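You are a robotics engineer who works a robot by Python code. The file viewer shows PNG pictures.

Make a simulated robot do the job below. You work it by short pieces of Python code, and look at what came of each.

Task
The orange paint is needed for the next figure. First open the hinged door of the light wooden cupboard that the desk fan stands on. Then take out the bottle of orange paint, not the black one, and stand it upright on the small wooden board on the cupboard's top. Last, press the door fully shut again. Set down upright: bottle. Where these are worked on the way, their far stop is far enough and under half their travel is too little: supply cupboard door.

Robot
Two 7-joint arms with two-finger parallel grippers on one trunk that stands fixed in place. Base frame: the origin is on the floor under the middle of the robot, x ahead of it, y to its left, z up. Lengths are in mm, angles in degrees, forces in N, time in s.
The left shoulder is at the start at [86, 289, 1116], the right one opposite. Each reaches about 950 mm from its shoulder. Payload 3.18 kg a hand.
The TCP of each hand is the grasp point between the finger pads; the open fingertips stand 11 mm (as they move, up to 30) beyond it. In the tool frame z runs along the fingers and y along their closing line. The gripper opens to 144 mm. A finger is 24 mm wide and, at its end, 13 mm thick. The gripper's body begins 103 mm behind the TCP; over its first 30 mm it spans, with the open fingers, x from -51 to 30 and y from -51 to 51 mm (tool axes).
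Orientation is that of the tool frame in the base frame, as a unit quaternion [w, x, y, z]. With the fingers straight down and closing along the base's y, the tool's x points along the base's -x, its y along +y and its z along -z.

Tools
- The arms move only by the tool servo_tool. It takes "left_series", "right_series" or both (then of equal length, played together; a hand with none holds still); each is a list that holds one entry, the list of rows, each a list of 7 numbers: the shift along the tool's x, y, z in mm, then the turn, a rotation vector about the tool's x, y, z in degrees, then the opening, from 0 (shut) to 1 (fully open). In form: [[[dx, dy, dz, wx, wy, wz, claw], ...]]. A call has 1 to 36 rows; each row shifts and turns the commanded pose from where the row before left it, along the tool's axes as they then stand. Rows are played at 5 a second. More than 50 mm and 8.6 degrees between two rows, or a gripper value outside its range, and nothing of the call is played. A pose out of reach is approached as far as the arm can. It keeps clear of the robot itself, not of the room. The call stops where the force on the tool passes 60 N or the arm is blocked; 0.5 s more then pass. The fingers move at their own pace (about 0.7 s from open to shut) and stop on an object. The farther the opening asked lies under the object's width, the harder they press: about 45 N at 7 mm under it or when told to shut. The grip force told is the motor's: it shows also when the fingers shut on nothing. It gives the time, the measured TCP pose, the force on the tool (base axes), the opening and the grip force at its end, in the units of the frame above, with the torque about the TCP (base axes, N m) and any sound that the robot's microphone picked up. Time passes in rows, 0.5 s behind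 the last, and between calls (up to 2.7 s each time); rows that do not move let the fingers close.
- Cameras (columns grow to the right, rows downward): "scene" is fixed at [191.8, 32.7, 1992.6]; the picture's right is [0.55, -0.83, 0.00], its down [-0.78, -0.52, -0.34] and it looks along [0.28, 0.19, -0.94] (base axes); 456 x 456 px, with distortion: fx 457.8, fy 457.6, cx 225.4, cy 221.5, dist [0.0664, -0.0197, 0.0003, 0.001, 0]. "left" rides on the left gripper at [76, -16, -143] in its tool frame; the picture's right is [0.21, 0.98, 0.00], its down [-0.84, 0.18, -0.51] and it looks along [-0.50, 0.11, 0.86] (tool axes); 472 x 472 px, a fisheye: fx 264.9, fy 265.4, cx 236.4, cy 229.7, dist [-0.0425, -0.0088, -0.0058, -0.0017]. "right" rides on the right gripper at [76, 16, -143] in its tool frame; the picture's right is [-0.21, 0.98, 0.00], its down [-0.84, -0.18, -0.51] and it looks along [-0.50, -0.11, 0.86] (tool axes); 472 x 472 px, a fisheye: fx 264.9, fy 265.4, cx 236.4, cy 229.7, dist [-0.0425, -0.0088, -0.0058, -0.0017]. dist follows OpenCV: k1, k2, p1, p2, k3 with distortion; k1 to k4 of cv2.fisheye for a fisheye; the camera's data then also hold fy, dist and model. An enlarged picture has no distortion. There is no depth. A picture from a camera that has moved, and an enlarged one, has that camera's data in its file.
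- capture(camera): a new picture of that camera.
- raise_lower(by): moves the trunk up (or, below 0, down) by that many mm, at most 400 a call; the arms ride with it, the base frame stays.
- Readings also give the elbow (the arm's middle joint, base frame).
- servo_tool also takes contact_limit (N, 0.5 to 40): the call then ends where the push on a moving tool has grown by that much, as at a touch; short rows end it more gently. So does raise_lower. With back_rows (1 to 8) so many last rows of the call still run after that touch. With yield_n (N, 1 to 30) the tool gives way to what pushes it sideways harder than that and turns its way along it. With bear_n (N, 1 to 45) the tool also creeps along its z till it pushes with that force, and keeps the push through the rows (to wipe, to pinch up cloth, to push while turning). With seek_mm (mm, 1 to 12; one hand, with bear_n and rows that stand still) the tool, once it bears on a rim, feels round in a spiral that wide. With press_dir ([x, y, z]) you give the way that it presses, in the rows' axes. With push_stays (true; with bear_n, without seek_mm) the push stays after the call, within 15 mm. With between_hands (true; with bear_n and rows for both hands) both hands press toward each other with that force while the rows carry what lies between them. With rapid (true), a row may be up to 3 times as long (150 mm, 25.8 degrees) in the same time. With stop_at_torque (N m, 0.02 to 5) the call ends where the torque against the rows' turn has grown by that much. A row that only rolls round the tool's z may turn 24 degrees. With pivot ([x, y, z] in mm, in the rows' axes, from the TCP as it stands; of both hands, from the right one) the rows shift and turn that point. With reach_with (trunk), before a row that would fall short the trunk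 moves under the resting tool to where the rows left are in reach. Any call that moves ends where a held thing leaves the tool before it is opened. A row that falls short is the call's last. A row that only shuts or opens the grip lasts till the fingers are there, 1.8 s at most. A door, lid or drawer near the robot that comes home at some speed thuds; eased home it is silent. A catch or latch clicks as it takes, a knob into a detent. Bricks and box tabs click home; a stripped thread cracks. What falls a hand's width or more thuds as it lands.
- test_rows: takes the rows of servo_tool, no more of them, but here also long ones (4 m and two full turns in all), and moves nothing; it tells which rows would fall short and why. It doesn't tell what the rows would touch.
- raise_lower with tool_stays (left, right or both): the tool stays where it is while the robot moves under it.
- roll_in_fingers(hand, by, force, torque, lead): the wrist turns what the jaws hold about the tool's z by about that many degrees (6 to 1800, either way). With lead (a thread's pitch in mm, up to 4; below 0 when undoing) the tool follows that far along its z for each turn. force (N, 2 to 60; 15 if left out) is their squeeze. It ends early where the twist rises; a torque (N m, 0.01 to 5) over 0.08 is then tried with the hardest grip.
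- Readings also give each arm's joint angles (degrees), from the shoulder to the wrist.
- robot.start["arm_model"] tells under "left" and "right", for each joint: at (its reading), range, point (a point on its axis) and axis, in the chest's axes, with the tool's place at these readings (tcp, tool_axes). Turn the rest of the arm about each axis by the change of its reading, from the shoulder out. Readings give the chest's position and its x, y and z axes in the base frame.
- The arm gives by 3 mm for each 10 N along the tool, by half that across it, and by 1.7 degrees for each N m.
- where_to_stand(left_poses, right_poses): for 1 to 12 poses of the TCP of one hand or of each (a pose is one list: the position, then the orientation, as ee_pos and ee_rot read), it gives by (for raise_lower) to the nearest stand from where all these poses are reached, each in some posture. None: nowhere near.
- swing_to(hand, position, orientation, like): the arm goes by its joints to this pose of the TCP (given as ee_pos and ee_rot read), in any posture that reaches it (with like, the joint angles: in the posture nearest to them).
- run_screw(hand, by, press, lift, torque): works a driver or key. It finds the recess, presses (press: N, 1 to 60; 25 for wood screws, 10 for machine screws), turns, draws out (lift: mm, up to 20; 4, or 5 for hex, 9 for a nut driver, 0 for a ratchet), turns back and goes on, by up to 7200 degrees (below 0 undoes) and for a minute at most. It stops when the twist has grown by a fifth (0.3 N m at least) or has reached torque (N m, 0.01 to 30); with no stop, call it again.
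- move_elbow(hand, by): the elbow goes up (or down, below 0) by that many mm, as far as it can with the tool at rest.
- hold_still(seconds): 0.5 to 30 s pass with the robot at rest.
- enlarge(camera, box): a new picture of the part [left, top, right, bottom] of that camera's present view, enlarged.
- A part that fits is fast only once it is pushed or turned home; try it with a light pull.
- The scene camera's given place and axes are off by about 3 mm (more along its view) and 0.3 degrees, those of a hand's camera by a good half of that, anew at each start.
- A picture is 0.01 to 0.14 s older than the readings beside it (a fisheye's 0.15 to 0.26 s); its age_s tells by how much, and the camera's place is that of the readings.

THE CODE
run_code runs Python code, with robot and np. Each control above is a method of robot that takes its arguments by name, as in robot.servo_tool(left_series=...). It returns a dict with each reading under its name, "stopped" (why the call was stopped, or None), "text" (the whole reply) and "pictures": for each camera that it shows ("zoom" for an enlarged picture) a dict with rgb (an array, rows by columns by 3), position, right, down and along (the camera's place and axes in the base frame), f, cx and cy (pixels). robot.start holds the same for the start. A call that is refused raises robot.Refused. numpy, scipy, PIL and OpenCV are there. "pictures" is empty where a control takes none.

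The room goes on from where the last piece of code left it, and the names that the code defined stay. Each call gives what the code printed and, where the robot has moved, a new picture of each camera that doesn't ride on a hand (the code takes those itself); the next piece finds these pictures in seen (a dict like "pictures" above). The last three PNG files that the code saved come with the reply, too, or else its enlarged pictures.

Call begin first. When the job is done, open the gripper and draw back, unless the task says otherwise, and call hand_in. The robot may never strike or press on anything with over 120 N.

Request:
begin()

```text
The code runs in /workdir/runs/start0.
time: 0.0
left_ee_pos: [362.0, 521.4, 978.5]
left_ee_rot: [0.001, 0.001, 1.0, 0.001]
left_contact_force: [-0.3, 0.6, 0.5]
left_ft_torque: [-0.01, 0.0, 0.01]
left_grip_width: 144.2
left_grip_force: 0.0
left_joint angles: [-27.2, 82.4, 61.9, 125.2, 161.4, -150.0, 93.1]
left_elbow: [85.7, 654.1, 1091.2]
right_ee_pos: [492.9, 40.0, 986.8]
right_ee_rot: [0.0, 0.0, 1.0, 0.0]
right_contact_force: [-0.1, -0.1, 0.9]
right_ft_torque: [0.01, -0.02, -0.01]
right_grip_width: 143.7
right_grip_force: 0.0
right_joint angles: [118.5, 5.5, -92.2, 90.6, -106.4, 108.8, -130.3]
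right_elbow: [430.7, -293.7, 1234.3]
trunk travel left (down, up): [-199.0, 170.0]
chest position: [67.1, -0.0, 1119.7]
chest axes: [[0.9852, 0.0, -0.1715], [0.0, 1.0, 0.0], [0.1715, 0.0, 0.9852]]
at 0 s; pictures: scene
```

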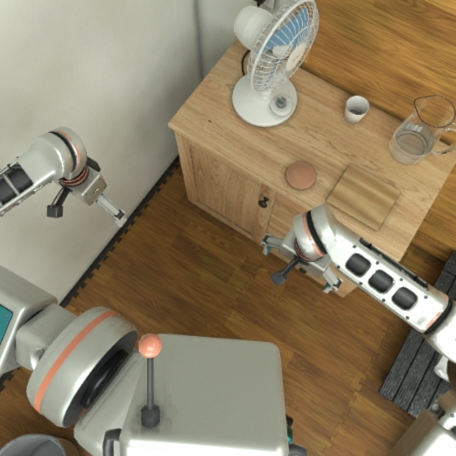

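```python
import numpy as np
from PIL import Image
print(robot.start.keys())
for k,v in robot.start.items():
    if k not in('pictures','text'): print(k,v)
r=robot.capture(camera='left'); Image.fromarray(r['pictures']['left']['rgb']).save('l.png')
print({k:v for k,v in r['pictures']['left'].items() if k!='rgb'})
r=robot.capture(camera='right'); Image.fromarray(r['pictures']['right']['rgb']).save('r.png')
r=robot.enlarge(camera='scene',box=[150,60,456,366]); Image.fromarray(r['pictures']['zoom']['rgb']).save('z.png')
print({k:v for k,v in r['pictures']['zoom'].items() if k!='rgb'}, r['pictures']['zoom']['rgb'].shape)
```

```text
dict_keys(['stopped', 'text', 'time', 'left_ee_pos', 'left_ee_rot', 'left_contact_force', 'left_ft_torque', 'left_grip_width', 'left_grip_force', 'left_joint angles', 'left_elbow', 'right_ee_pos', 'right_ee_rot', 'right_contact_force', 'right_ft_torque', 'right_grip_width', 'right_grip_force', 'right_joint angles', 'right_elbow', 'trunk travel left (down, up)', 'chest position', 'chest axes', 'pictures', 'arm_model'])
stopped None
time 0.0
left_ee_pos [362.0, 521.4, 978.5]
left_ee_rot [0.001, 0.001, 1.0, 0.001]
left_contact_force [-0.3, 0.6, 0.5]
left_ft_torque [-0.01, 0.0, 0.01]
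left_grip_width 144.2
left_grip_force 0.0
left_joint angles [-27.2, 82.4, 61.9, 125.2, 161.4, -150.0, 93.1]
left_elbow [85.7, 654.1, 1091.2]
right_ee_pos [492.9, 40.0, 986.8]
right_ee_rot [0.0, 0.0, 1.0, 0.0]
right_contact_force [-0.1, -0.1, 0.9]
right_ft_torque [0.01, -0.02, -0.01]
right_grip_width 143.7
right_grip_force 0.0
right_joint angles [118.5, 5.5, -92.2, 90.6, -106.4, 108.8, -130.3]
right_elbow [430.7, -293.7, 1234.3]
trunk travel left (down, up) [-199.0, 170.0]
chest position [67.1, -0.0, 1119.7]
chest axes [[0.9852, 0.0, -0.1715], [0.0, 1.0, 0.0], [0.1715, 0.0, 0.9852]]
arm_model {'left': {'at': [-27.17, 82.36, 61.91, 125.23, 161.39, -150.03, 93.05], 'range': [[-66.0, 170.0], [-23.0, 147.0], [-147.0, 147.0], [2.0, 144.0], [-164.0, 164.0], [-164.0, 164.0], [-172.0, 172.0]], 'point': [[20.0, 215.6, 0.0], [20.0, 288.6, 0.0], [13.4, 396.8, -12.9], [23.5, 653.0, -25.4], [112.4, 629.3, 38.5], [273.1, 520.5, 159.1], [282.5, 520.6, 104.9]], 'axis': [[0.0, -1.0, 0.0], [0.8897, 0.0, -0.4566], [0.0607, -0.9911, 0.1182], [0.5717, -0.0626, -0.8181], [-0.7034, 0.4759, -0.528], [-0.9377, 0.047, 0.3442], [-0.1718, -0.0002, 0.9851]], 'slides': [False, False, False, False, False, False, False], 'tcp': [316.2, 520.6, -88.2], 'tool_axes': [[-0.9851, 0.0011, -0.1718], [0.001, 1.0, 0.0004], [0.1718, 0.0002, -0.9851]]}, 'right': {'at': [118.51, 5.54, -92.21, 90.57, -106.38, 108.77, -130.33], 'range': [[-66.0, 170.0], [-23.0, 147.0], [-147.0, 147.0], [2.0, 144.0], [-164.0, 164.0], [-164.0, 164.0], [-172.0, 172.0]], 'point': [[20.0, -215.6, 0.0], [20.0, -288.6, 0.0], [115.5, -299.1, 51.9], [341.6, -292.6, 173.3], [379.2, -188.3, 189.0], [400.8, 39.1, 190.7], [410.2, 39.1, 136.5]], 'axis': [[0.0, -1.0, 0.0], [0.4773, 0.0, -0.8788], [0.8747, -0.0966, 0.475], [-0.4736, 0.0384, 0.8799],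 [0.0945, 0.9955, 0.0075], [-0.5645, 0.5606, -0.6059], [0.1715, 0.0001, -0.9852]], 'slides': [False, False, False, False, False, False, False], 'tcp': [443.8, 39.2, -56.6], 'tool_axes': [[-0.9852, 0.0001, -0.1715], [0.0001, 1.0, 0.0001], [0.1715, 0.0001, -0.9852]]}}
{'position': array([ 285.2,  503.9, 1120.5]), 'right': array([-2.083e-01,  9.781e-01, -4.000e-04]), 'down': array([0.8424, 0.1796, 0.508 ]), 'along': array([ 0.4969,  0.1055, -0.8614]), 'f': 264.9, 'cx': 236.4, 'cy': 229.7, 'fy': 265.4, 'dist': array([-0.0425, -0.0088, -0.0058, -0.0017]), 'model': 'fisheye', 'age_s': 0.216}
{'position': array([ 191.8,   32.7, 1992.6]), 'right': array([ 0.5544, -0.8323,  0.    ]), 'down': array([-0.7841, -0.5223, -0.3353]), 'along': array([ 0.279 ,  0.1859, -0.9421]), 'f': 687.6, 'cx': 114.1, 'cy': 240.4, 'age_s': 0.114} (456, 456, 3)
at 0 s; pictures: l.png, r.png, z.png
```

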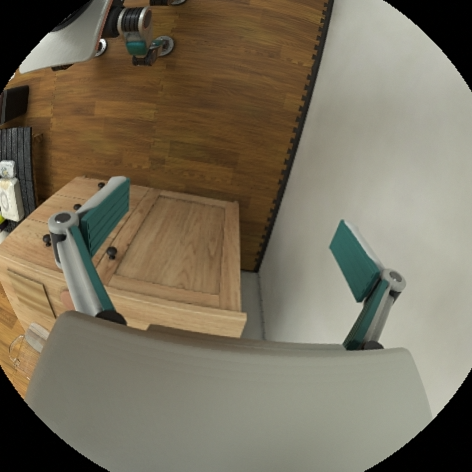

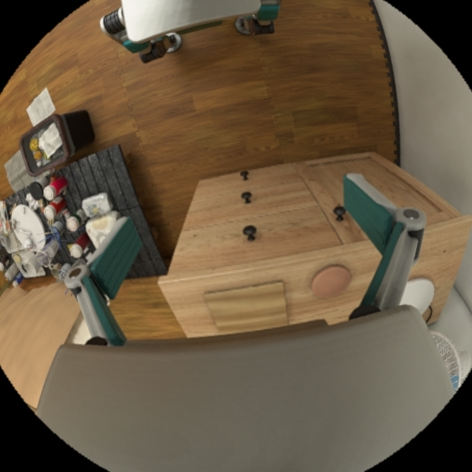

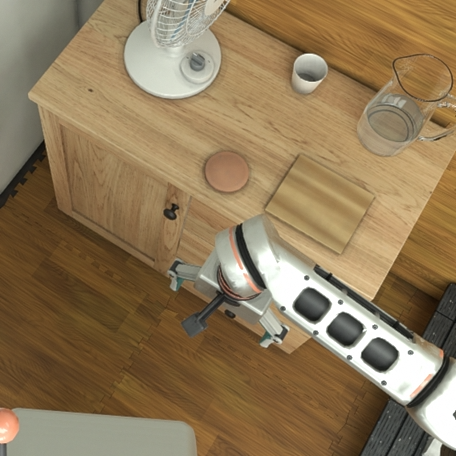

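```python
import cv2
from scipy.spatial.transform import Rotation as Rot
np.set_printoptions(precision=1,suppress=True,linewidth=150)
def ray(p,u,v):
    f=p['f'];fy=p.get('fy',f)
    K=np.array([[f,0,p['cx']],[0,fy,p['cy']],[0,0,1.]])
    pt=np.array([[[u,v]]],float)
    if p.get('model')=='fisheye':
        x,y=cv2.fisheye.undistortPoints(pt,K,np.array(p['dist'],float))[0,0]
    elif p.get('dist') is not None:
        x,y=cv2.undistortPoints(pt,K,np.array(p['dist'],float))[0,0]
    else: x,y=(u-p['cx'])/f,(v-p['cy'])/fy
    d=np.array(p['along'])+x*np.array(p['right'])+y*np.array(p['down'])
    return np.array(p['position'],float),d/np.linalg.norm(d)
def proj(p,P):
    P=np.atleast_2d(np.array(P,float))-p['position']
    c=np.stack([P@p['right'],P@p['down'],P@p['along']],1)
    f=p['f'];fy=p.get('fy',f)
    K=np.array([[f,0,p['cx']],[0,fy,p['cy']],[0,0,1.]])
    if p.get('model')=='fisheye':
        o,_=cv2.fisheye.projectPoints(c[None],np.zeros(3),np.zeros(3),K,np.array(p['dist'],float)); return o[0]
    d=np.array(p['dist'],float) if p.get('dist') is not None else np.zeros(5)
    o,_=cv2.projectPoints(c,np.zeros(3),np.zeros(3),K,d); return o[:,0]
def tri(*obs):
    A=np.zeros((3,3));b=np.zeros(3);rs=[]
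    for p,u,v in obs:
        o,d=ray(p,u,v);M=np.eye(3)-np.outer(d,d);A+=M;b+=M@o;rs.append((o,M))
    X=np.linalg.solve(A,b)
    return X,np.array([np.linalg.norm(M@(X-o)) for o,M in rs])
def onplane(p,u,v,axis,val):
    o,d=ray(p,u,v);return o+d*(val-o[axis])/d[axis]
def save(p,name,s=1):
    im=Image.fromarray(p['rgb'])
    if s!=1: im=im.resize((int(im.width*s),int(im.height*s)),Image.LANCZOS)
    im.save(name)
def cap(c,name=None,s=2):
    p=robot.capture(camera=c)['pictures'][c]
    if name: save(p,name,s)
    return p
def zoom(c,box,name=None,s=2):
    p=robot.enlarge(camera=c,box=box)['pictures']['zoom']
    if name: save(p,name,s)
    return p
zL=zoom('left',[50,160,270,380],'zl.png')
zR=zoom('right',[150,130,470,450],'zr.png')
zS=zoom('scene',[160,100,310,250],'zs.png')
```

```text
at 0 s; pictures: zl.png, zr.png, zs.png
```

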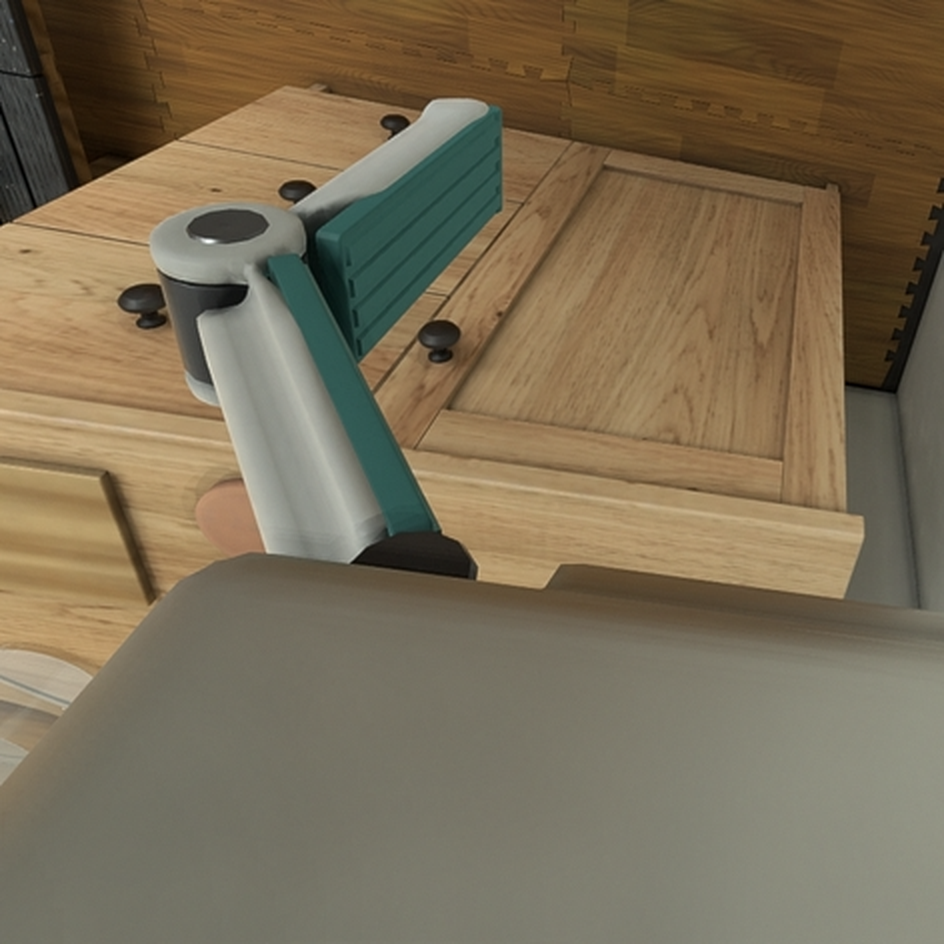

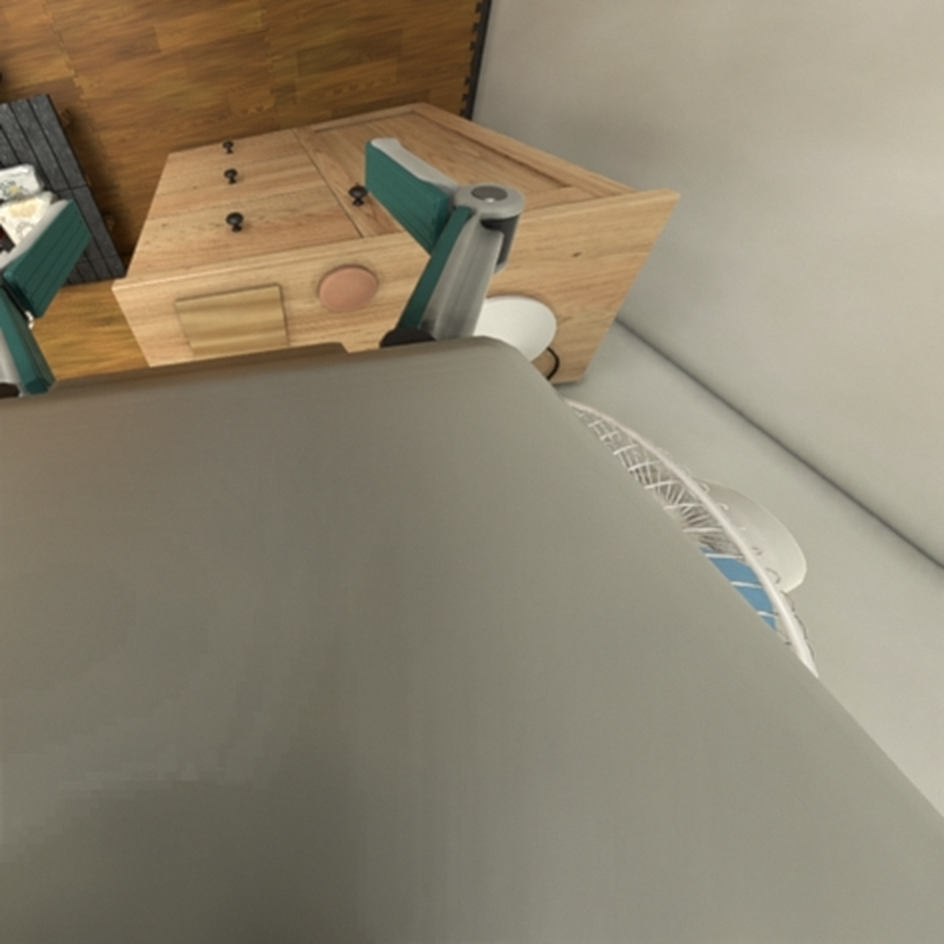

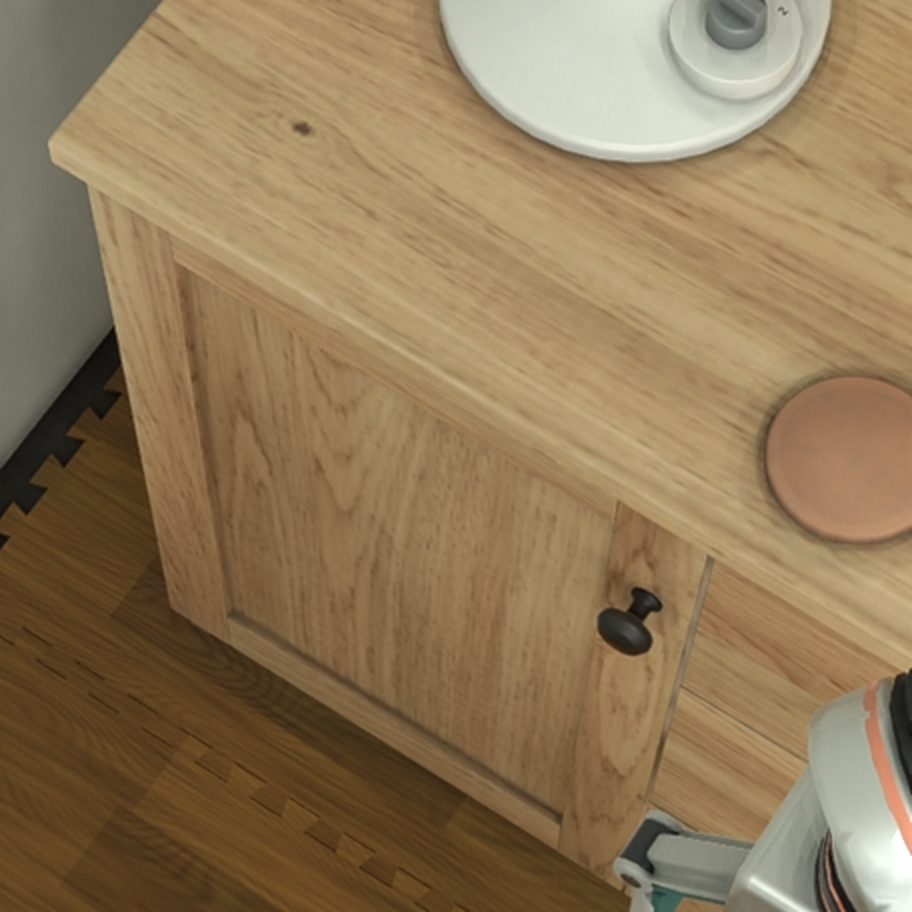

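```python
def O(p,U,V,s=2): return (p,(U+0.5)/s-0.5,(V+0.5)/s-0.5)
print('knob head',tri(O(zL,439,334),O(zR,358,192),O(zS,625,632)))
print('knob base',tri(O(zL,440,356),O(zR,358,203),O(zS,646,600)))
print('top front-left corner',tri(O(zL,864,532),O(zR,680,195),O(zS,49,145)))
print('door bottom left',tri(O(zL,838,192),O(zR,420,103),O(zS,171,607)))
print('panel inner bottom left',tri(O(zL,803,203),O(zS,229,617)))
print('panel inner bottom right',tri(O(zL,604,165),O(zS,561,826)))
print('panel inner top left',tri(O(zL,783,461),O(zS,175,260)))
print('knot',tri(O(zR,577,255),O(zS,302,128)))
print('top drawer knob',tri(O(zL,141,298),O(zR,235,219)))
print('mid drawer knob',tri(O(zL,297,190),O(zR,231,175)))
print('low drawer knob',tri(O(zL,394,122),O(zR,228,146)))
print('bottom right',tri(O(zL,287,86),O(zR,169,153)))
print('door bottom right',tri(O(zL,574,141),O(zR,293,128)))
S=robot.start['pictures']['scene']
for n,(u,v) in dict(fl=(168,124),fr=(401,260),b1=(350,164),b2=(401,193),b3=(378,230),b4=(326,200),coaster=(301,175),cup=(356,112),pitch=(409,147),fan=(264,100)).items():
    print(n,onplane(S,u,v,2,760))
```

```text
knob head (array([734.6, 246.3, 577.6]), array([2.5, 2.4, 4.7]))
knob base (array([757. , 246.4, 578.8]), array([3.2, 2.1, 5. ]))
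top front-left corner (array([746.3, 623.6, 718. ]), array([3.1, 4.8, 4.5]))
door bottom left (array([761.4, 612.6,  63.7]), array([1.6, 4.3, 5.6]))
panel inner bottom left (array([759.3, 558.4, 122.9]), array([5., 5.]))
panel inner bottom right (array([760.5, 273.1, 119.4]), array([5.3, 5.3]))
panel inner top left (array([757.5, 558.4, 640.9]), array([3.2, 3.2]))
knot (array([820.4, 510. , 729.5]), array([1.6, 1.6]))
top drawer knob (array([734.4,  20.2, 596.8]), array([0.4, 0.4]))
mid drawer knob (array([737.5,  18.9, 384.2]), array([2., 2.]))
low drawer knob (array([737.1,  17.6, 174.4]), array([1.5, 1.5]))
bottom right (array([ 758.2, -178.1,   72.3]), array([2.5, 2.5]))
door bottom right (array([754.2, 222.7,  84.8]), array([0.3, 0.3]))
fl [724.2 600.  760. ]
fr [ 730.7 -187.7  760. ]
b1 [913.2  68.4 760. ]
b2 [911.3 -98.1 760. ]
b3 [774.  -95.9 760. ]
b4 [773.3  70.2 760. ]
coaster [802.3 170.9 760. ]
cup [1080.1  139.3  760. ]
pitch [1058.8  -50.1  760. ]
fan [961.  399.7 760. ]
at 0 s; pictures: none, as the robot has not moved
```

```python
for uv in [(178,160),(120,233),(62,305)]: print('wall',onplane(S,*uv,2,0))
pl=cap('left');pr=cap('right')
for uv in [(258,270),(300,140),(325,20)]: print('wall L',onplane(pl,*uv,2,0))
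for uv in [(400,160),(390,60)]: print('wall R',onplane(pr,*uv,2,0))
for uv in [(150,58),(260,32),(135,45)]: print('base R',onplane(pr,*uv,2,50),onplane(pr,*uv,2,200))
for n,(u,v) in dict(fl=(168,124),fr=(401,260),b1=(350,164),b2=(401,193),b3=(378,230),b4=(326,200),coaster=(301,175),cup=(356,112),pitch=(409,147),fan=(264,100)).items():
    print(n,onplane(S,u,v,2,730))
def q2R(q): return Rot.from_quat([q[1],q[2],q[3],q[0]]).as_matrix()
def R2q(R):
    x,y,z,w=Rot.from_matrix(R).as_quat(); return [float(w),float(x),float(y),float(z)]
def Rz(a): return Rot.from_euler('z',a,degrees=True).as_matrix()
def ori(yaw,pitch,camtop=True,roll=0):
    p=np.radians(pitch)
    z=np.array([np.cos(p),0,-np.sin(p)]); x=np.array([np.sin(p),0,np.cos(p)])
    if not camtop: x=-x
    y=np.cross(z,x)
    return Rz(yaw)@np.stack([x,y,z],1)@Rz(roll)
last=robot.start
def pose(h): return np.array(last[h+'_ee_pos'],float),q2R(last[h+'_ee_rot'])
def mkrows(P0,R0,wps,step=30,ang=6):
    rows=[];P,R=P0.copy(),R0.copy()
    for (P1,R1,g) in wps:
        P1=np.array(P1,float)
        rv=Rot.from_matrix(R.T@R1).as_rotvec()
        n=int(max(1,np.ceil(np.linalg.norm(P1-P)/step),np.ceil(np.degrees(np.linalg.norm(rv))/ang)))
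        dP=(P1-P)/n;dr=rv/n
        for i in range(n):
            rows.append([float(a) for a in list(R.T@dP)+list(np.degrees(dr))+[g]])
            P=P+dP;R=R@Rot.from_rotvec(dr).as_matrix()
    return rows
def show(r,hs=('left','right')):
    print('stopped:',r.get('stopped'),'t',r.get('time'))
    for h in hs:
        if h+'_ee_pos' in r:
            R=q2R(r[h+'_ee_rot'])
            print(h,'pos',r[h+'_ee_pos'],'z',np.round(R[:,2],2).tolist(),'x',np.round(R[:,0],2).tolist(),'F',r[h+'_contact_force'],'T',r[h+'_ft_torque'],'w',r[h+'_grip_width'],'gf',r[h+'_grip_force'],'\n   J',r[h+'_joint angles'],'elbow',r[h+'_elbow'])
    for k in r:
        if 'sound' in k or 'heard' in k: print(k,r[k])
def test(h,wps,step=30,ang=6):
    P,R=pose(h);rows=mkrows(P,R,wps,step,ang)
    r=robot.test_rows(**{h+'_series':[rows]});print(len(rows),'rows:',r['text']);return r
def go(h,wps,step=30,ang=6,**kw):
    global last
    P,R=pose(h);rows=mkrows(P,R,wps,step,ang)
    for i in range(0,len(rows),36):
        r=robot.servo_tool(**{h+'_series':[rows[i:i+36]]},**kw);last={**last,**r}
        if r['stopped']: break
    show(r,(h,));return r
K=np.array([734.6,246.3,578])
for ct in (True,False):
  for p in (20,40,60):
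    poses=[]
    H=np.array([757,612,578.])
    for a in (0,30,60,90):
        poses.append(list(H+Rz(-a)@(K-H))+R2q(ori(-a,p,ct)))
    poses=[[float(x) for x in q] for q in poses]
    print(ct,p,robot.where_to_stand(left_poses=poses)['text'])
```

```text
wall [917.9 792.4   0. ]
wall [468.7 795.6   0. ]
wall [ 74.9 799.7   0. ]
wall L [1156.4  809.6    0. ]
wall L [433.6 816.9   0. ]
wall L [-161.2  794.9    0. ]
wall R [841.9 816.3   0. ]
wall R [319.2 812.8   0. ]
base R [ 177.7 -251.5   50. ] [ 211.  -208.9  200. ]
base R [181.5 200.8  50. ] [214.3 180.6 200. ]
base R [  88.8 -302.1   50. ] [ 134.4 -252.4  200. ]
fl [737.2 613.8 730. ]
fr [ 743.9 -193.   730. ]
b1 [930.7  69.3 730. ]
b2 [ 928.8 -101.3  730. ]
b3 [788.2 -99.  730. ]
b4 [787.5  71.1 730. ]
coaster [817.1 174.2 730. ]
cup [1101.7  141.9  730. ]
pitch [1079.9  -52.2  730. ]
fan [979.7 408.6 730. ]
True 20 by: None
True 40 by: -100.0
True 60 by: -100.0
False 20 by: None
False 40 by: -100.0
False 60 by: -100.0
at 0 s; pictures: scene
```

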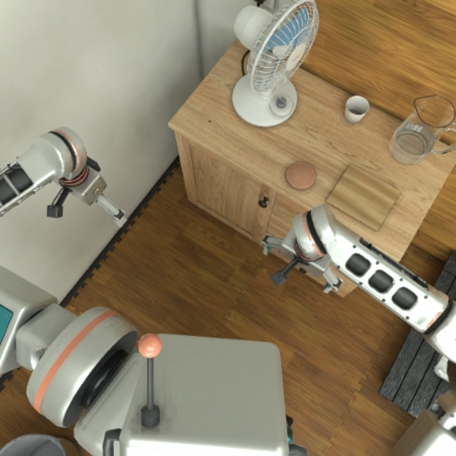

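```python
r=robot.raise_lower(by=-100);last={**last,**r};print(r['text'])
Rk=ori(0,50,False)
Ppre=K-Rk[:,2]*130
t=test('left',[(Ppre,Rk,0.5)])
print(t.keys())
```

```text
time: 2.0
left_ee_pos: [362.6, 520.4, 877.8]
left_ee_rot: [0.003, 0.0, 1.0, 0.0]
left_contact_force: [0.2, -1.2, -0.6]
left_ft_torque: [-0.03, 0.02, -0.01]
left_grip_width: 144.2
left_grip_force: 0.1
left_joint angles: [-49.5, 73.2, 105.2, 133.3, 162.3, -143.2, 85.4]
left_elbow: [72.7, 647.1, 1002.6]
right_ee_pos: [494.7, 39.1, 890.2]
right_ee_rot: [0.001, 0.0, 1.0, 0.002]
right_contact_force: [0.6, 0.4, -0.9]
right_ft_torque: [0.0, 0.03, 0.01]
right_grip_width: 144.1
right_grip_force: 0.1
right_joint angles: [143.3, 6.5, -93.1, 101.6, -98.8, 102.6, -118.5]
right_elbow: [484.8, -300.4, 1158.4]
trunk travel left (down, up): [-99.0, 270.0]
chest position: [133.5, -0.2, 1018.5]
chest axes: [[0.8711, 0.0, -0.491], [0.0, 1.0, -0.0001], [0.491, 0.0001, 0.8711]]
15 rows: every row is in reach
dict_keys(['stopped', 'text', 'every row is in reach', 'pictures'])
at 2 s; pictures: scene
```

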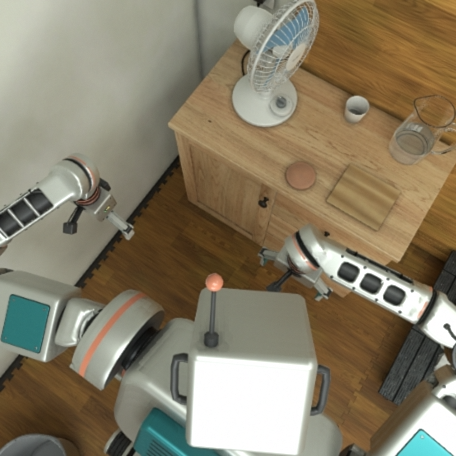

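```python
P,R=pose('right')
go('right',[(P+[0,-200,0],R,1.0)])
go('left',[(Ppre,Rk,0.5)])
pl=cap('left','l.png')
pr=cap('right','r.png')
```

```text
stopped: None t 4.0
right pos [494.0, -159.8, 891.1] z [-0.0, 0.01, -1.0] x [-1.0, -0.0, -0.0] F [0.0, -0.6, 0.3] T [0.02, 0.02, 0.02] w 143.6 gf 0.0 
   J [146.8, 38.5, -97.2, 122.9, -99.7, 105.1, -130.8] elbow [423.2, -491.6, 1146.4]
stopped: None t 7.8
left pos [648.5, 247.6, 677.6] z [0.64, -0.0, -0.77] x [-0.77, 0.0, -0.64] F [1.0, 0.5, 0.2] T [-0.03, 0.01, 0.0] w 71.8 gf 0.5 
   J [-52.4, 133.1, 54.0, 127.2, 52.5, -76.1, 123.9] elbow [417.9, 536.0, 1028.4]
at 8 s; pictures: scene, l.png, r.png
```

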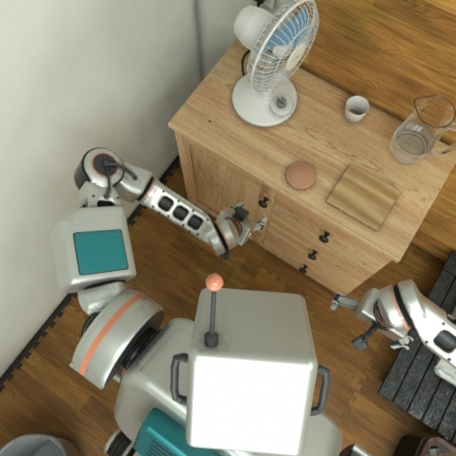

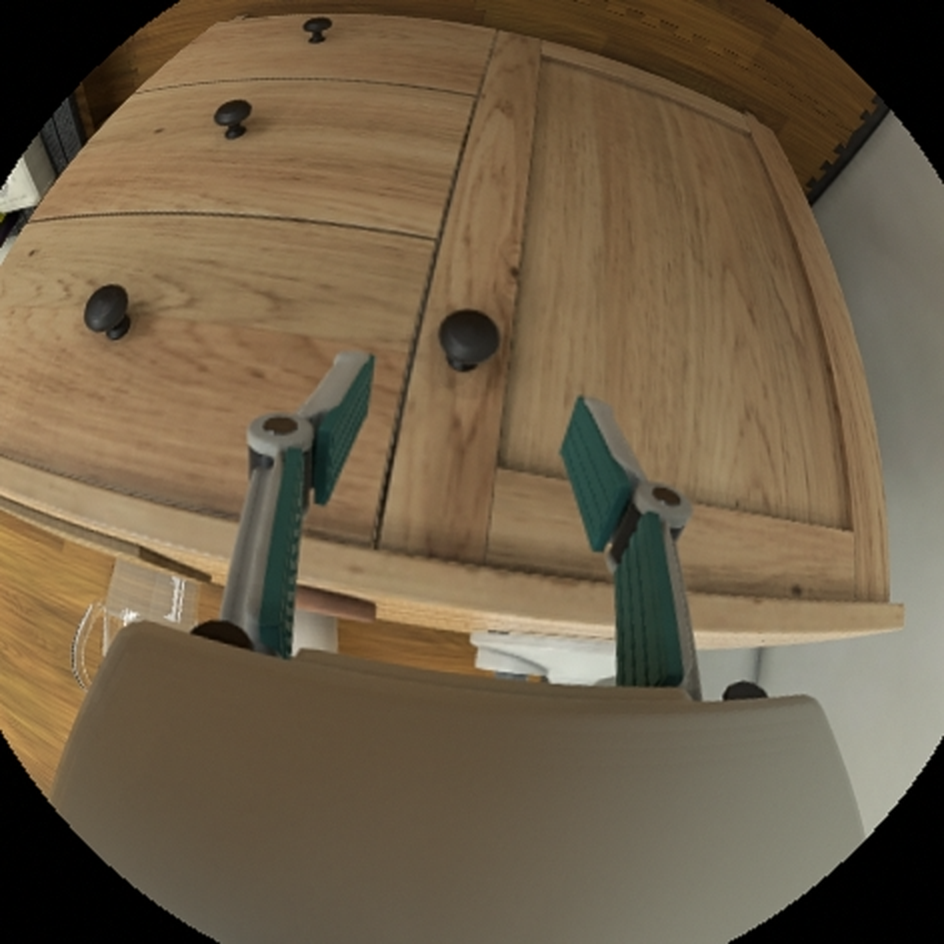

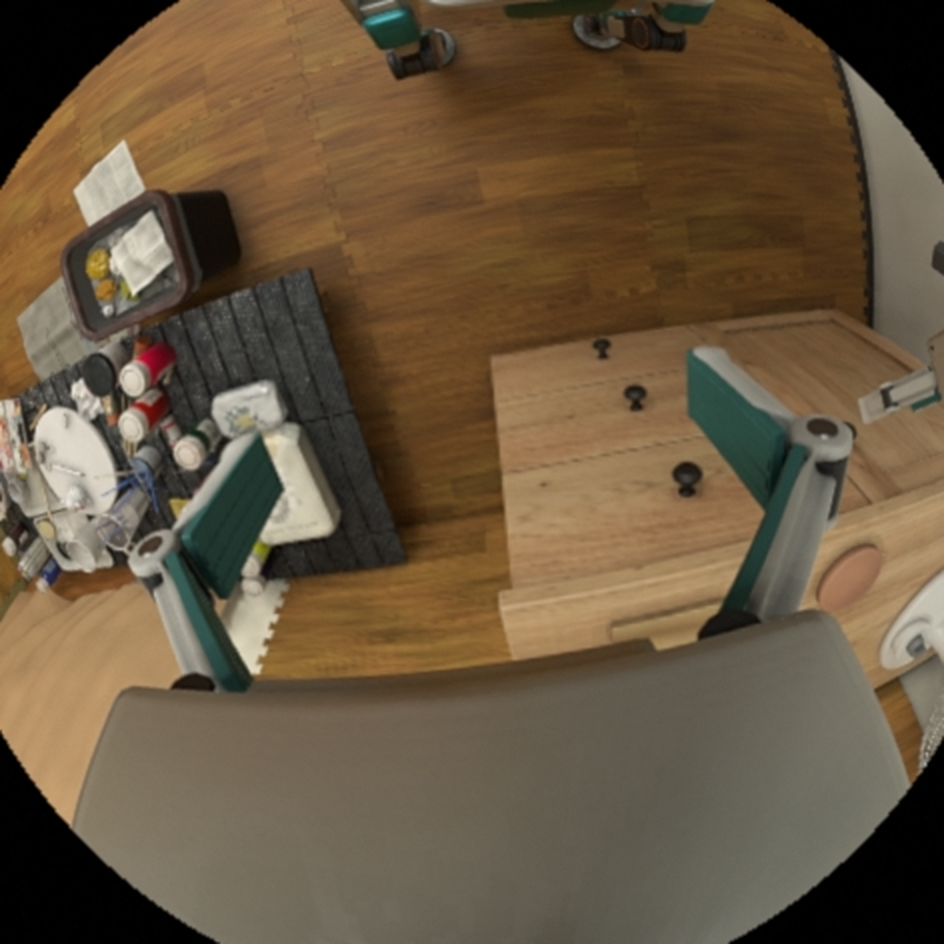

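```python
pl1=pl
print('knob',tri(O(pl1,469,337),O(zL,439,334),O(zR,358,192),O(zS,625,632)))
print('knob',tri(O(pl1,469,337),O(zL,439,334)))
print('knob',tri(O(pl1,469,337),O(zR,358,192)))
print('drawer knob',tri(O(pl1,106,308),O(zL,141,298),O(zR,235,219),O(pr,687,473)))
print('panel top right',tri(O(pl1,498,468),O(zL,449,408)))
print('panel top left',tri(O(pl1,853,531),O(zL,783,461)))
print('top corner',tri(O(pl1,903,604),O(zL,864,517)))
def toolcam(p,h):
    P,R=pose(h);q=dict(p);q['position']=R.T@(p['position']-P)
    for k in('right','down','along'):q[k]=R.T@p[k]
    return q
tc=toolcam(pl1,'left')
for U,V in[(375,357),(582,398),(329,502),(605,548)]:
    print(onplane(*O(tc,U,V),0,12))
a=ray(*O(pl1,438,337))[1];b=ray(*O(pl1,500,337))[1]
print('dia',np.arccos(a@b)*np.linalg.norm(K-pl1['position']))
z1=zoom('left',[190,125,280,215],'z.png')
```

```text
knob (array([733.2, 245.9, 581.2]), array([2.3, 3.6, 1.5, 4.9]))
knob (array([737.2, 246.9, 579.2]), array([2.2, 2.2]))
knob (array([733.4, 245.4, 583.9]), array([0.1, 0.1]))
drawer knob (array([735.7,  19.4, 595. ]), array([2.1, 0.7, 0.8, 2.3]))
panel top right (array([765.3, 277.3, 638.2]), array([3.9, 3.9]))
panel top left (array([766.8, 560.9, 637.1]), array([2.3, 2.3]))
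top corner (array([757.9, 628.8, 694.7]), array([2.9, 2.9]))
[ 12.  -37.3  26.1]
[12.  35.7 26.5]
[ 12.  -32.9 -57.1]
[ 12.   25.5 -56.8]
dia 33.12023065791117
at 8 s; pictures: z.png
```

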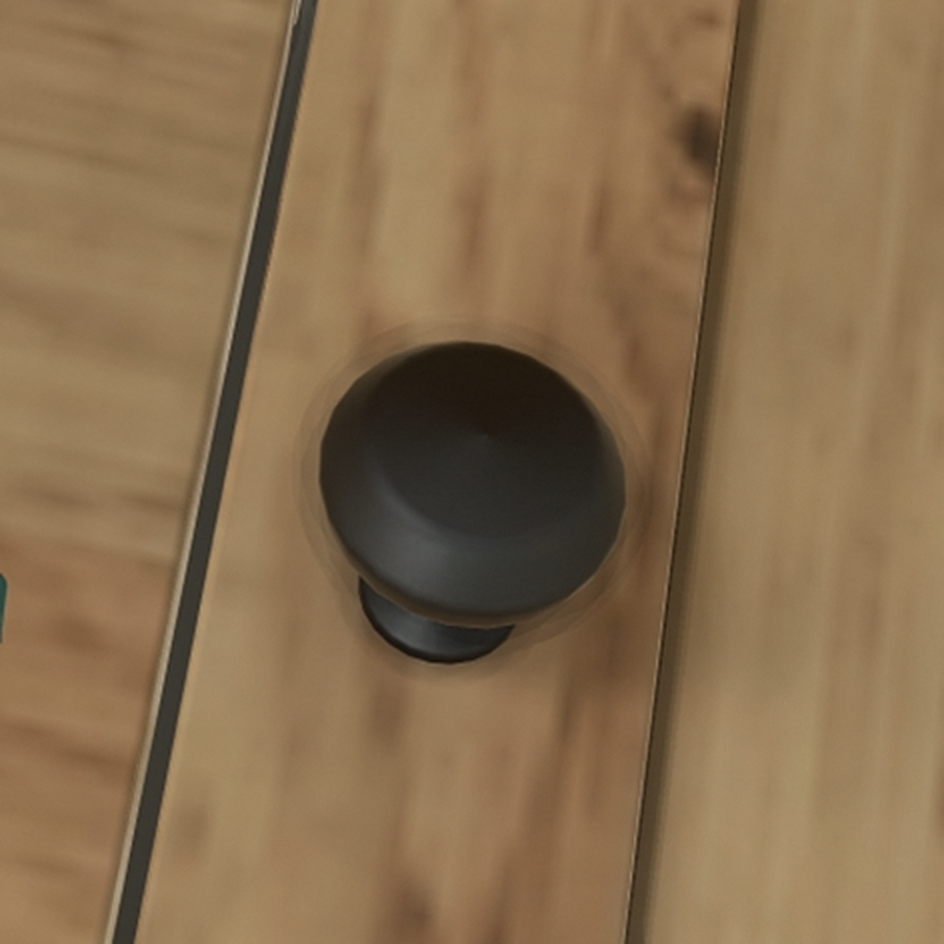

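```python
K=np.array([735,246,581.]);H=np.array([755,612,581.])
Pg=K-Rk[:,2]*15
def arc(a,P0=None,R0=None):
    P0=Pg if P0 is None else P0;R0=Rk if R0 is None else R0
    return H+Rz(-a)@(P0-H),Rz(-a)@R0
test('left',[(Pg,Rk,0.4)]+[(*arc(a),0.2) for a in range(5,86,5)],step=50,ang=8)
go('left',[(Pg-Rk[:,2]*40,Rk,0.42)],step=20)
pl=cap('left','l0.png')
print('knob',tri(O(pl1,469,337),O(zR,358,192))[0], proj(pl,K)*2)
```

```text
20 rows: every row is in reach
stopped: None t 9.1
left pos [700.3, 246.4, 624.5] z [0.64, 0.0, -0.76] x [-0.76, 0.0, -0.64] F [0.7, 0.4, 0.4] T [-0.02, 0.0, -0.01] w 60.2 gf 0.1 
   J [-58.4, 138.7, 53.6, 113.8, 46.7, -67.4, 121.3] elbow [441.2, 508.3, 1000.6]
knob [733.4 245.4 583.9] [[473.1 371.3]]
at 9 s; pictures: scene, l0.png
```

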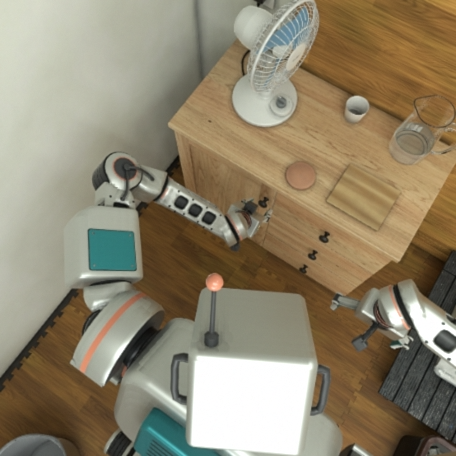

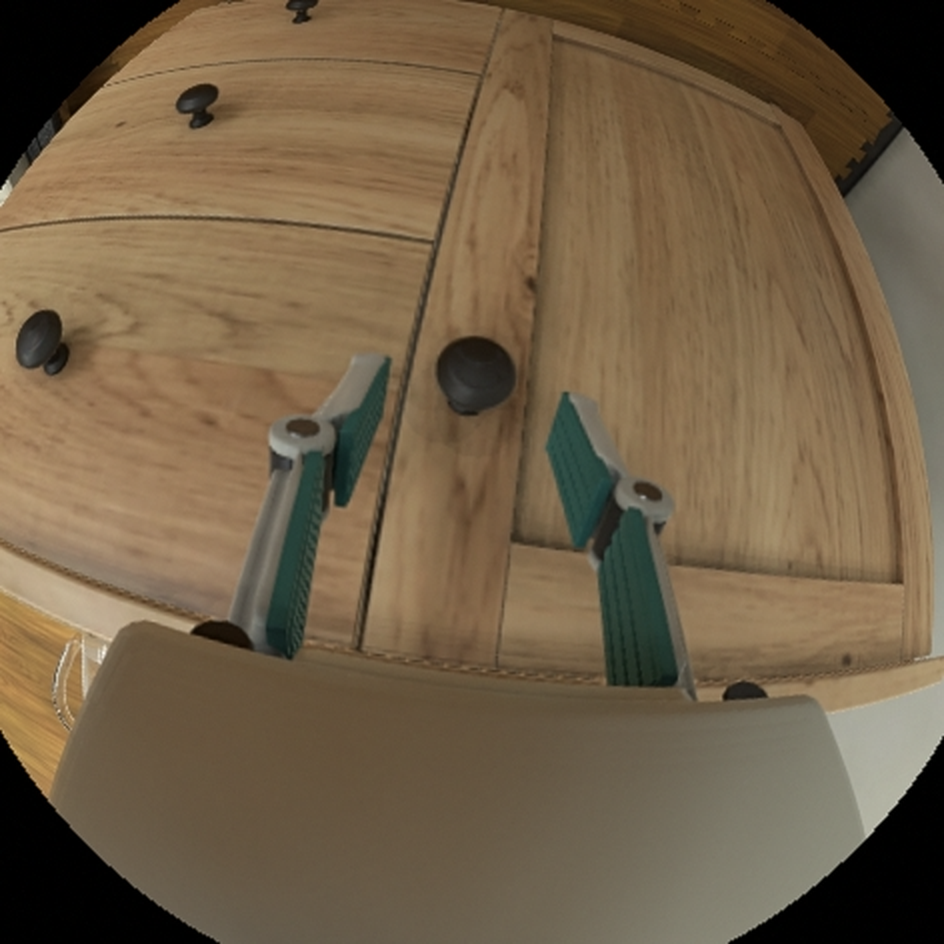

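```python
print('knob',tri(O(pl,476,374),O(pl1,469,337),O(zR,358,192),O(zL,439,334)))
K=np.array([735,246.7,582.]);Pg=K-Rk[:,2]*15
r=go('left',[(Pg,Rk,0.36)],step=8,contact_limit=6)
pl=cap('left','l0.png')
```

```text
knob (array([736. , 247.1, 580.4]), array([0.7, 2.1, 0.5, 2.4]))
stopped: None t 11.4
left pos [725.4, 244.4, 592.0] z [0.64, -0.0, -0.77] x [-0.77, -0.01, -0.64] F [0.7, 0.4, 0.3] T [0.01, 0.03, -0.01] w 51.0 gf 0.0 
   J [-62.0, 142.0, 53.6, 105.7, 43.7, -61.7, 119.9] elbow [451.8, 496.4, 982.9]
at 11 s; pictures: scene, l0.png
```

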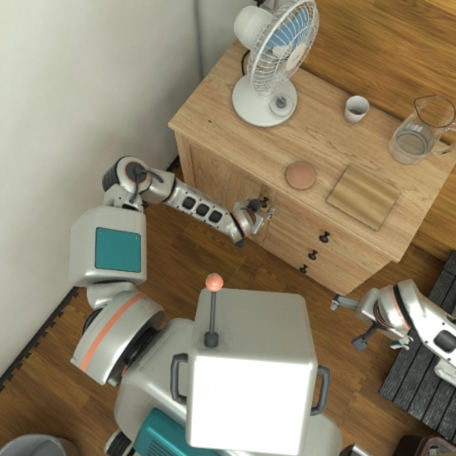

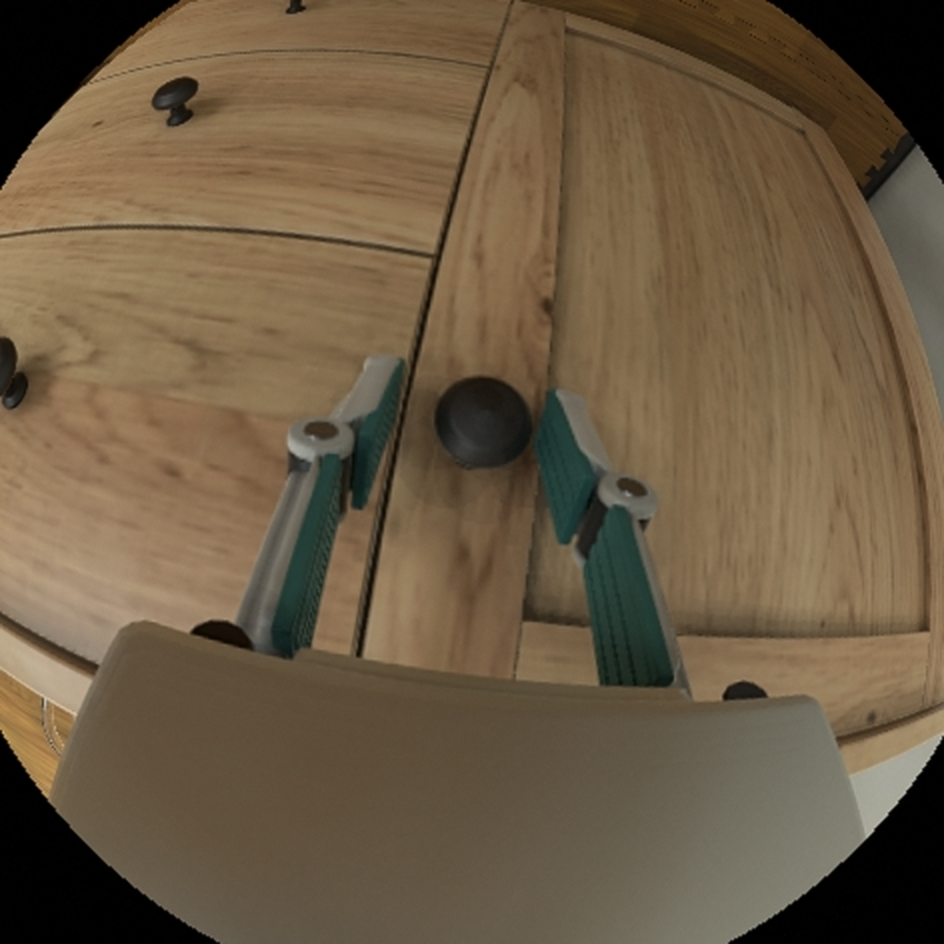

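```python
def rows(h,rw,**kw):
    global last
    r=robot.servo_tool(**{h+'_series':[[[float(a) for a in x] for x in rw]]},**kw);last={**last,**r};show(r,(h,));return r
print('knob',tri(O(pl,483,422),O(pl1,469,337),O(zR,358,192),O(zL,439,334)))
rows('left',[[0,3,0,0,0,0,0.36],[0,0,0,0,0,0,0.36]])
r=rows('left',[[0,0,0,0,0,0,0.0],[0,0,0,0,0,0,0.0],[0,0,0,0,0,0,0.0]])
print(r['text'])
pl=cap('left','l0.png')
```

```text
knob (array([736.7, 247.2, 579. ]), array([0.8, 2.7, 0.3, 1.7]))
stopped: None t 12.1
left pos [725.4, 248.3, 591.4] z [0.64, -0.0, -0.77] x [-0.77, -0.01, -0.64] F [0.1, -0.1, -0.3] T [-0.02, -0.01, 0.02] w 51.0 gf 0.0 
   J [-62.0, 141.7, 53.4, 105.6, 43.5, -61.3, 119.6] elbow [451.3, 496.8, 987.1]
stopped: None t 13.0
left pos [724.7, 247.3, 591.3] z [0.64, 0.0, -0.77] x [-0.77, -0.0, -0.64] F [-1.4, 4.0, 0.9] T [0.35, -0.04, 0.36] w 33.8 gf 44.8 
   J [-61.9, 141.8, 53.3, 105.5, 43.8, -61.6, 119.7] elbow [450.7, 494.7, 987.0]
time: 13.0
left_ee_pos: [724.7, 247.3, 591.3]
left_ee_rot: [0.342, -0.002, 0.94, 0.001]
left_contact_force: [-1.4, 4.0, 0.9]
left_mean force: [-0.43, 2.88, 0.58]
left_ft_torque: [0.35, -0.04, 0.36]
left_grip_width: 33.8
left_grip_force: 44.8
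left_joint angles: [-61.9, 141.8, 53.3, 105.5, 43.8, -61.6, 119.7]
left_elbow: [450.7, 494.7, 987.0]
right_ee_pos: [494.3, -159.5, 890.9]
right_ee_rot: [0.0, 0.0, 1.0, 0.001]
right_contact_force: [0.2, -0.3, -0.5]
right_mean force: [0.1, 0.1, 0.11]
right_ft_torque: [0.0, 0.01, 0.0]
right_grip_width: 143.6
right_grip_force: 0.1
right_joint angles: [146.7, 38.4, -97.3, 122.8, -99.8, 105.1, -130.8]
right_elbow: [420.2, -492.0, 1148.0]
left joints allow a turn about the tool's z of: [300.0, -50.0]
trunk travel left (down, up): [-99.0, 270.0]
chest position: [132.2, -0.7, 1019.5]
chest axes: [[0.8725, -0.0001, -0.4886], [0.0, 1.0, -0.0002], [0.4886, 0.0002, 0.8725]]
at 13 s; pictures: scene, l0.png
```

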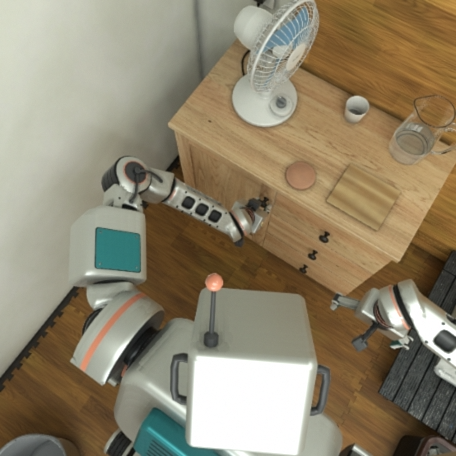

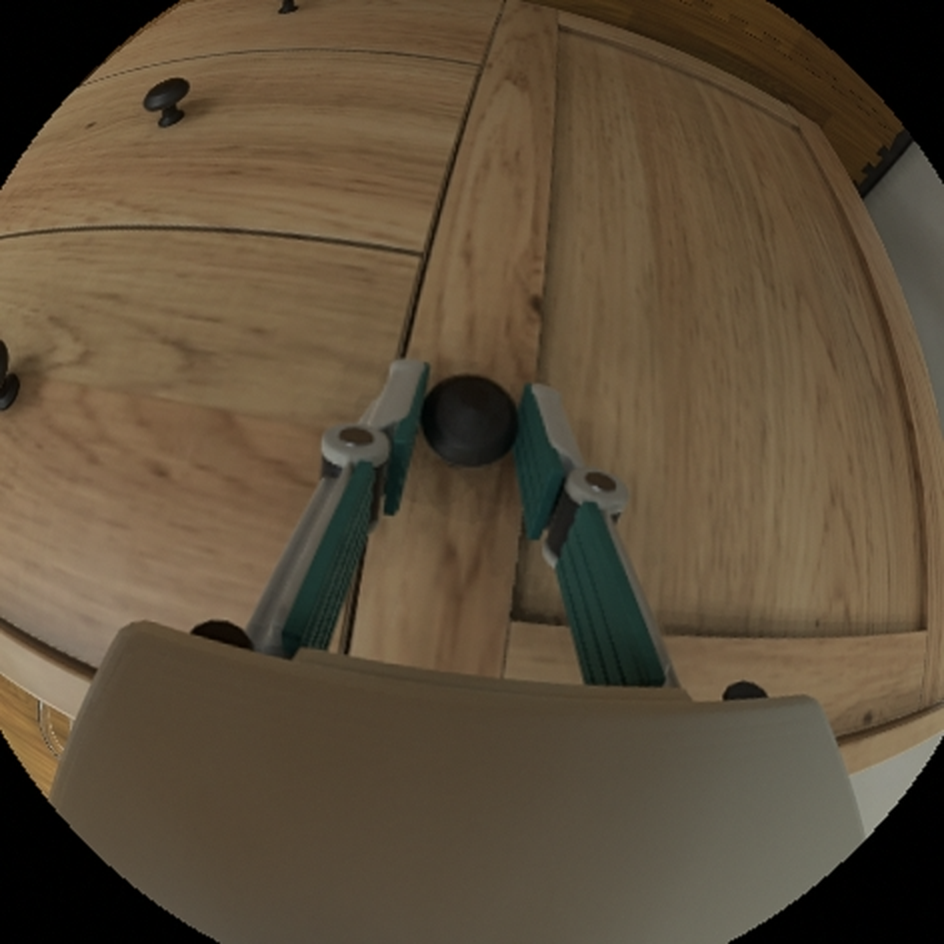

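```python
Pg,Rg=pose('left');H=np.array([760,612,581.])
r=go('left',[(*arc(a,Pg,Rg),0.0) for a in (0.5,1,1.5,2,3,4,5.5,7,8.5,10,11,12)],step=20)
print(r['text'][-300:])
pl=cap('left','l0.png')
```

```text
stopped: None t 15.9
left pos [653.3, 263.8, 589.9] z [0.63, -0.13, -0.76] x [-0.75, 0.15, -0.65] F [-0.5, 2.2, 3.1] T [0.25, -0.2, 0.46] w 33.8 gf 44.2 
   J [-57.8, 132.6, 44.3, 118.5, 28.5, -55.3, 117.8] elbow [415.6, 542.8, 998.6]
7.3, 122.8, -99.8, 105.1, -130.8]
right_elbow: [420.2, -492.0, 1148.0]
left joints allow a turn about the tool's z of: [310.0, -60.0]
trunk travel left (down, up): [-99.0, 270.0]
chest position: [132.2, -0.8, 1019.5]
chest axes: [[0.8725, 0.0, -0.4886], [0.0, 1.0, -0.0001], [0.4886, 0.0001, 0.8725]]
at 16 s; pictures: scene, l0.png
```

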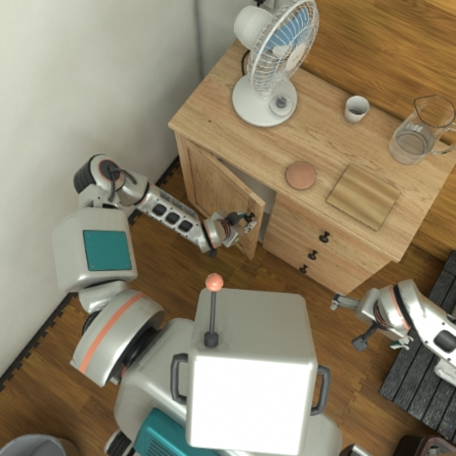

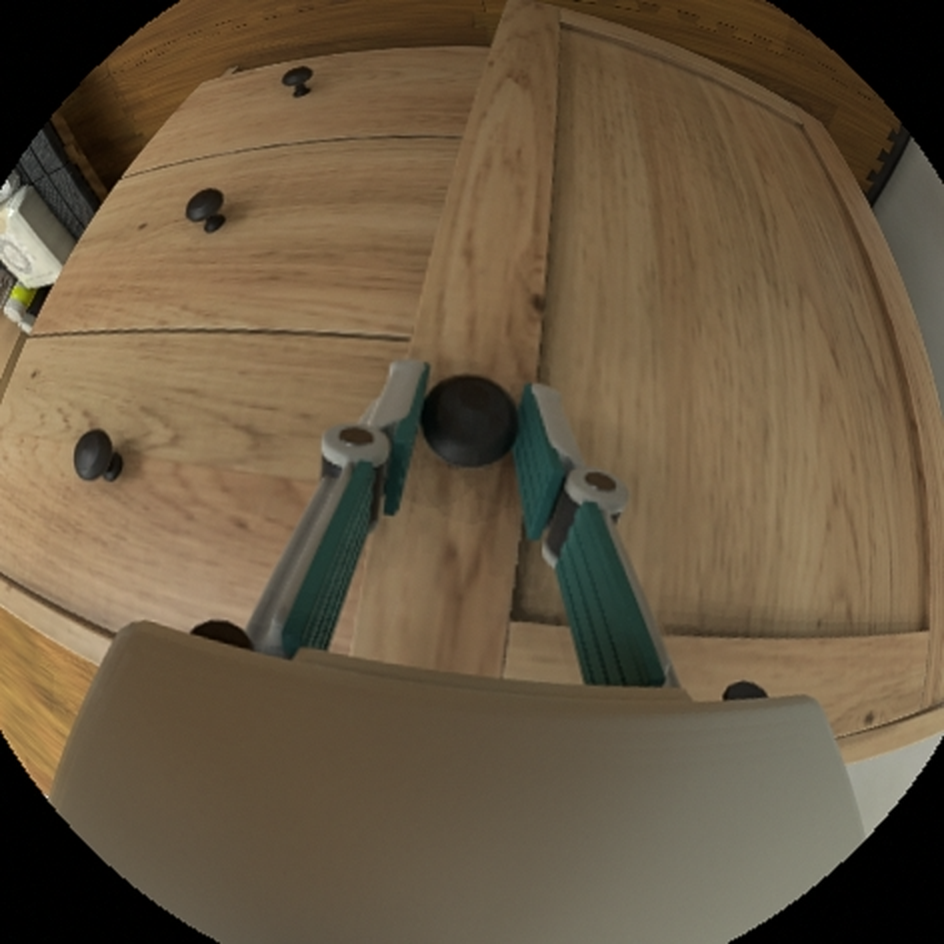

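```python
def arcrows(a0,a1,da=2.0,g=0.0):
    n=int(np.ceil(abs(a1-a0)/da));P,R=arc(a0,Pg,Rg)
    return mkrows(P,R,[(*arc(a,Pg,Rg),g) for a in np.linspace(a0,a1,n+1)[1:]],50,8)
r=rows('left',arcrows(12,26))
if not r['stopped'] and np.linalg.norm(r['left_contact_force'])<15:
    r=rows('left',arcrows(26,40))
print(arc(40,Pg,Rg)[0])
pl=cap('left','l0.png')
```

```text
stopped: None t 18.0
left pos [571.1, 300.8, 591.1] z [0.58, -0.29, -0.76] x [-0.69, 0.33, -0.65] F [1.9, 2.4, -0.3] T [0.12, -0.01, 0.05] w 33.8 gf 45.0 
   J [-50.5, 118.7, 30.7, 127.7, 9.7, -41.2, 106.6] elbow [340.0, 598.0, 1016.2]
stopped: None t 20.0
left pos [500.1, 355.7, 591.1] z [0.5, -0.42, -0.76] x [-0.58, 0.48, -0.65] F [0.6, 2.0, 5.0] T [-0.06, -0.19, 0.11] w 33.8 gf 45.0 
   J [-26.9, 102.8, 3.7, 127.8, -2.2, -15.6, 81.1] elbow [235.2, 643.1, 1029.1]
[498.5 355.3 591.3]
at 20 s; pictures: scene, l0.png
```

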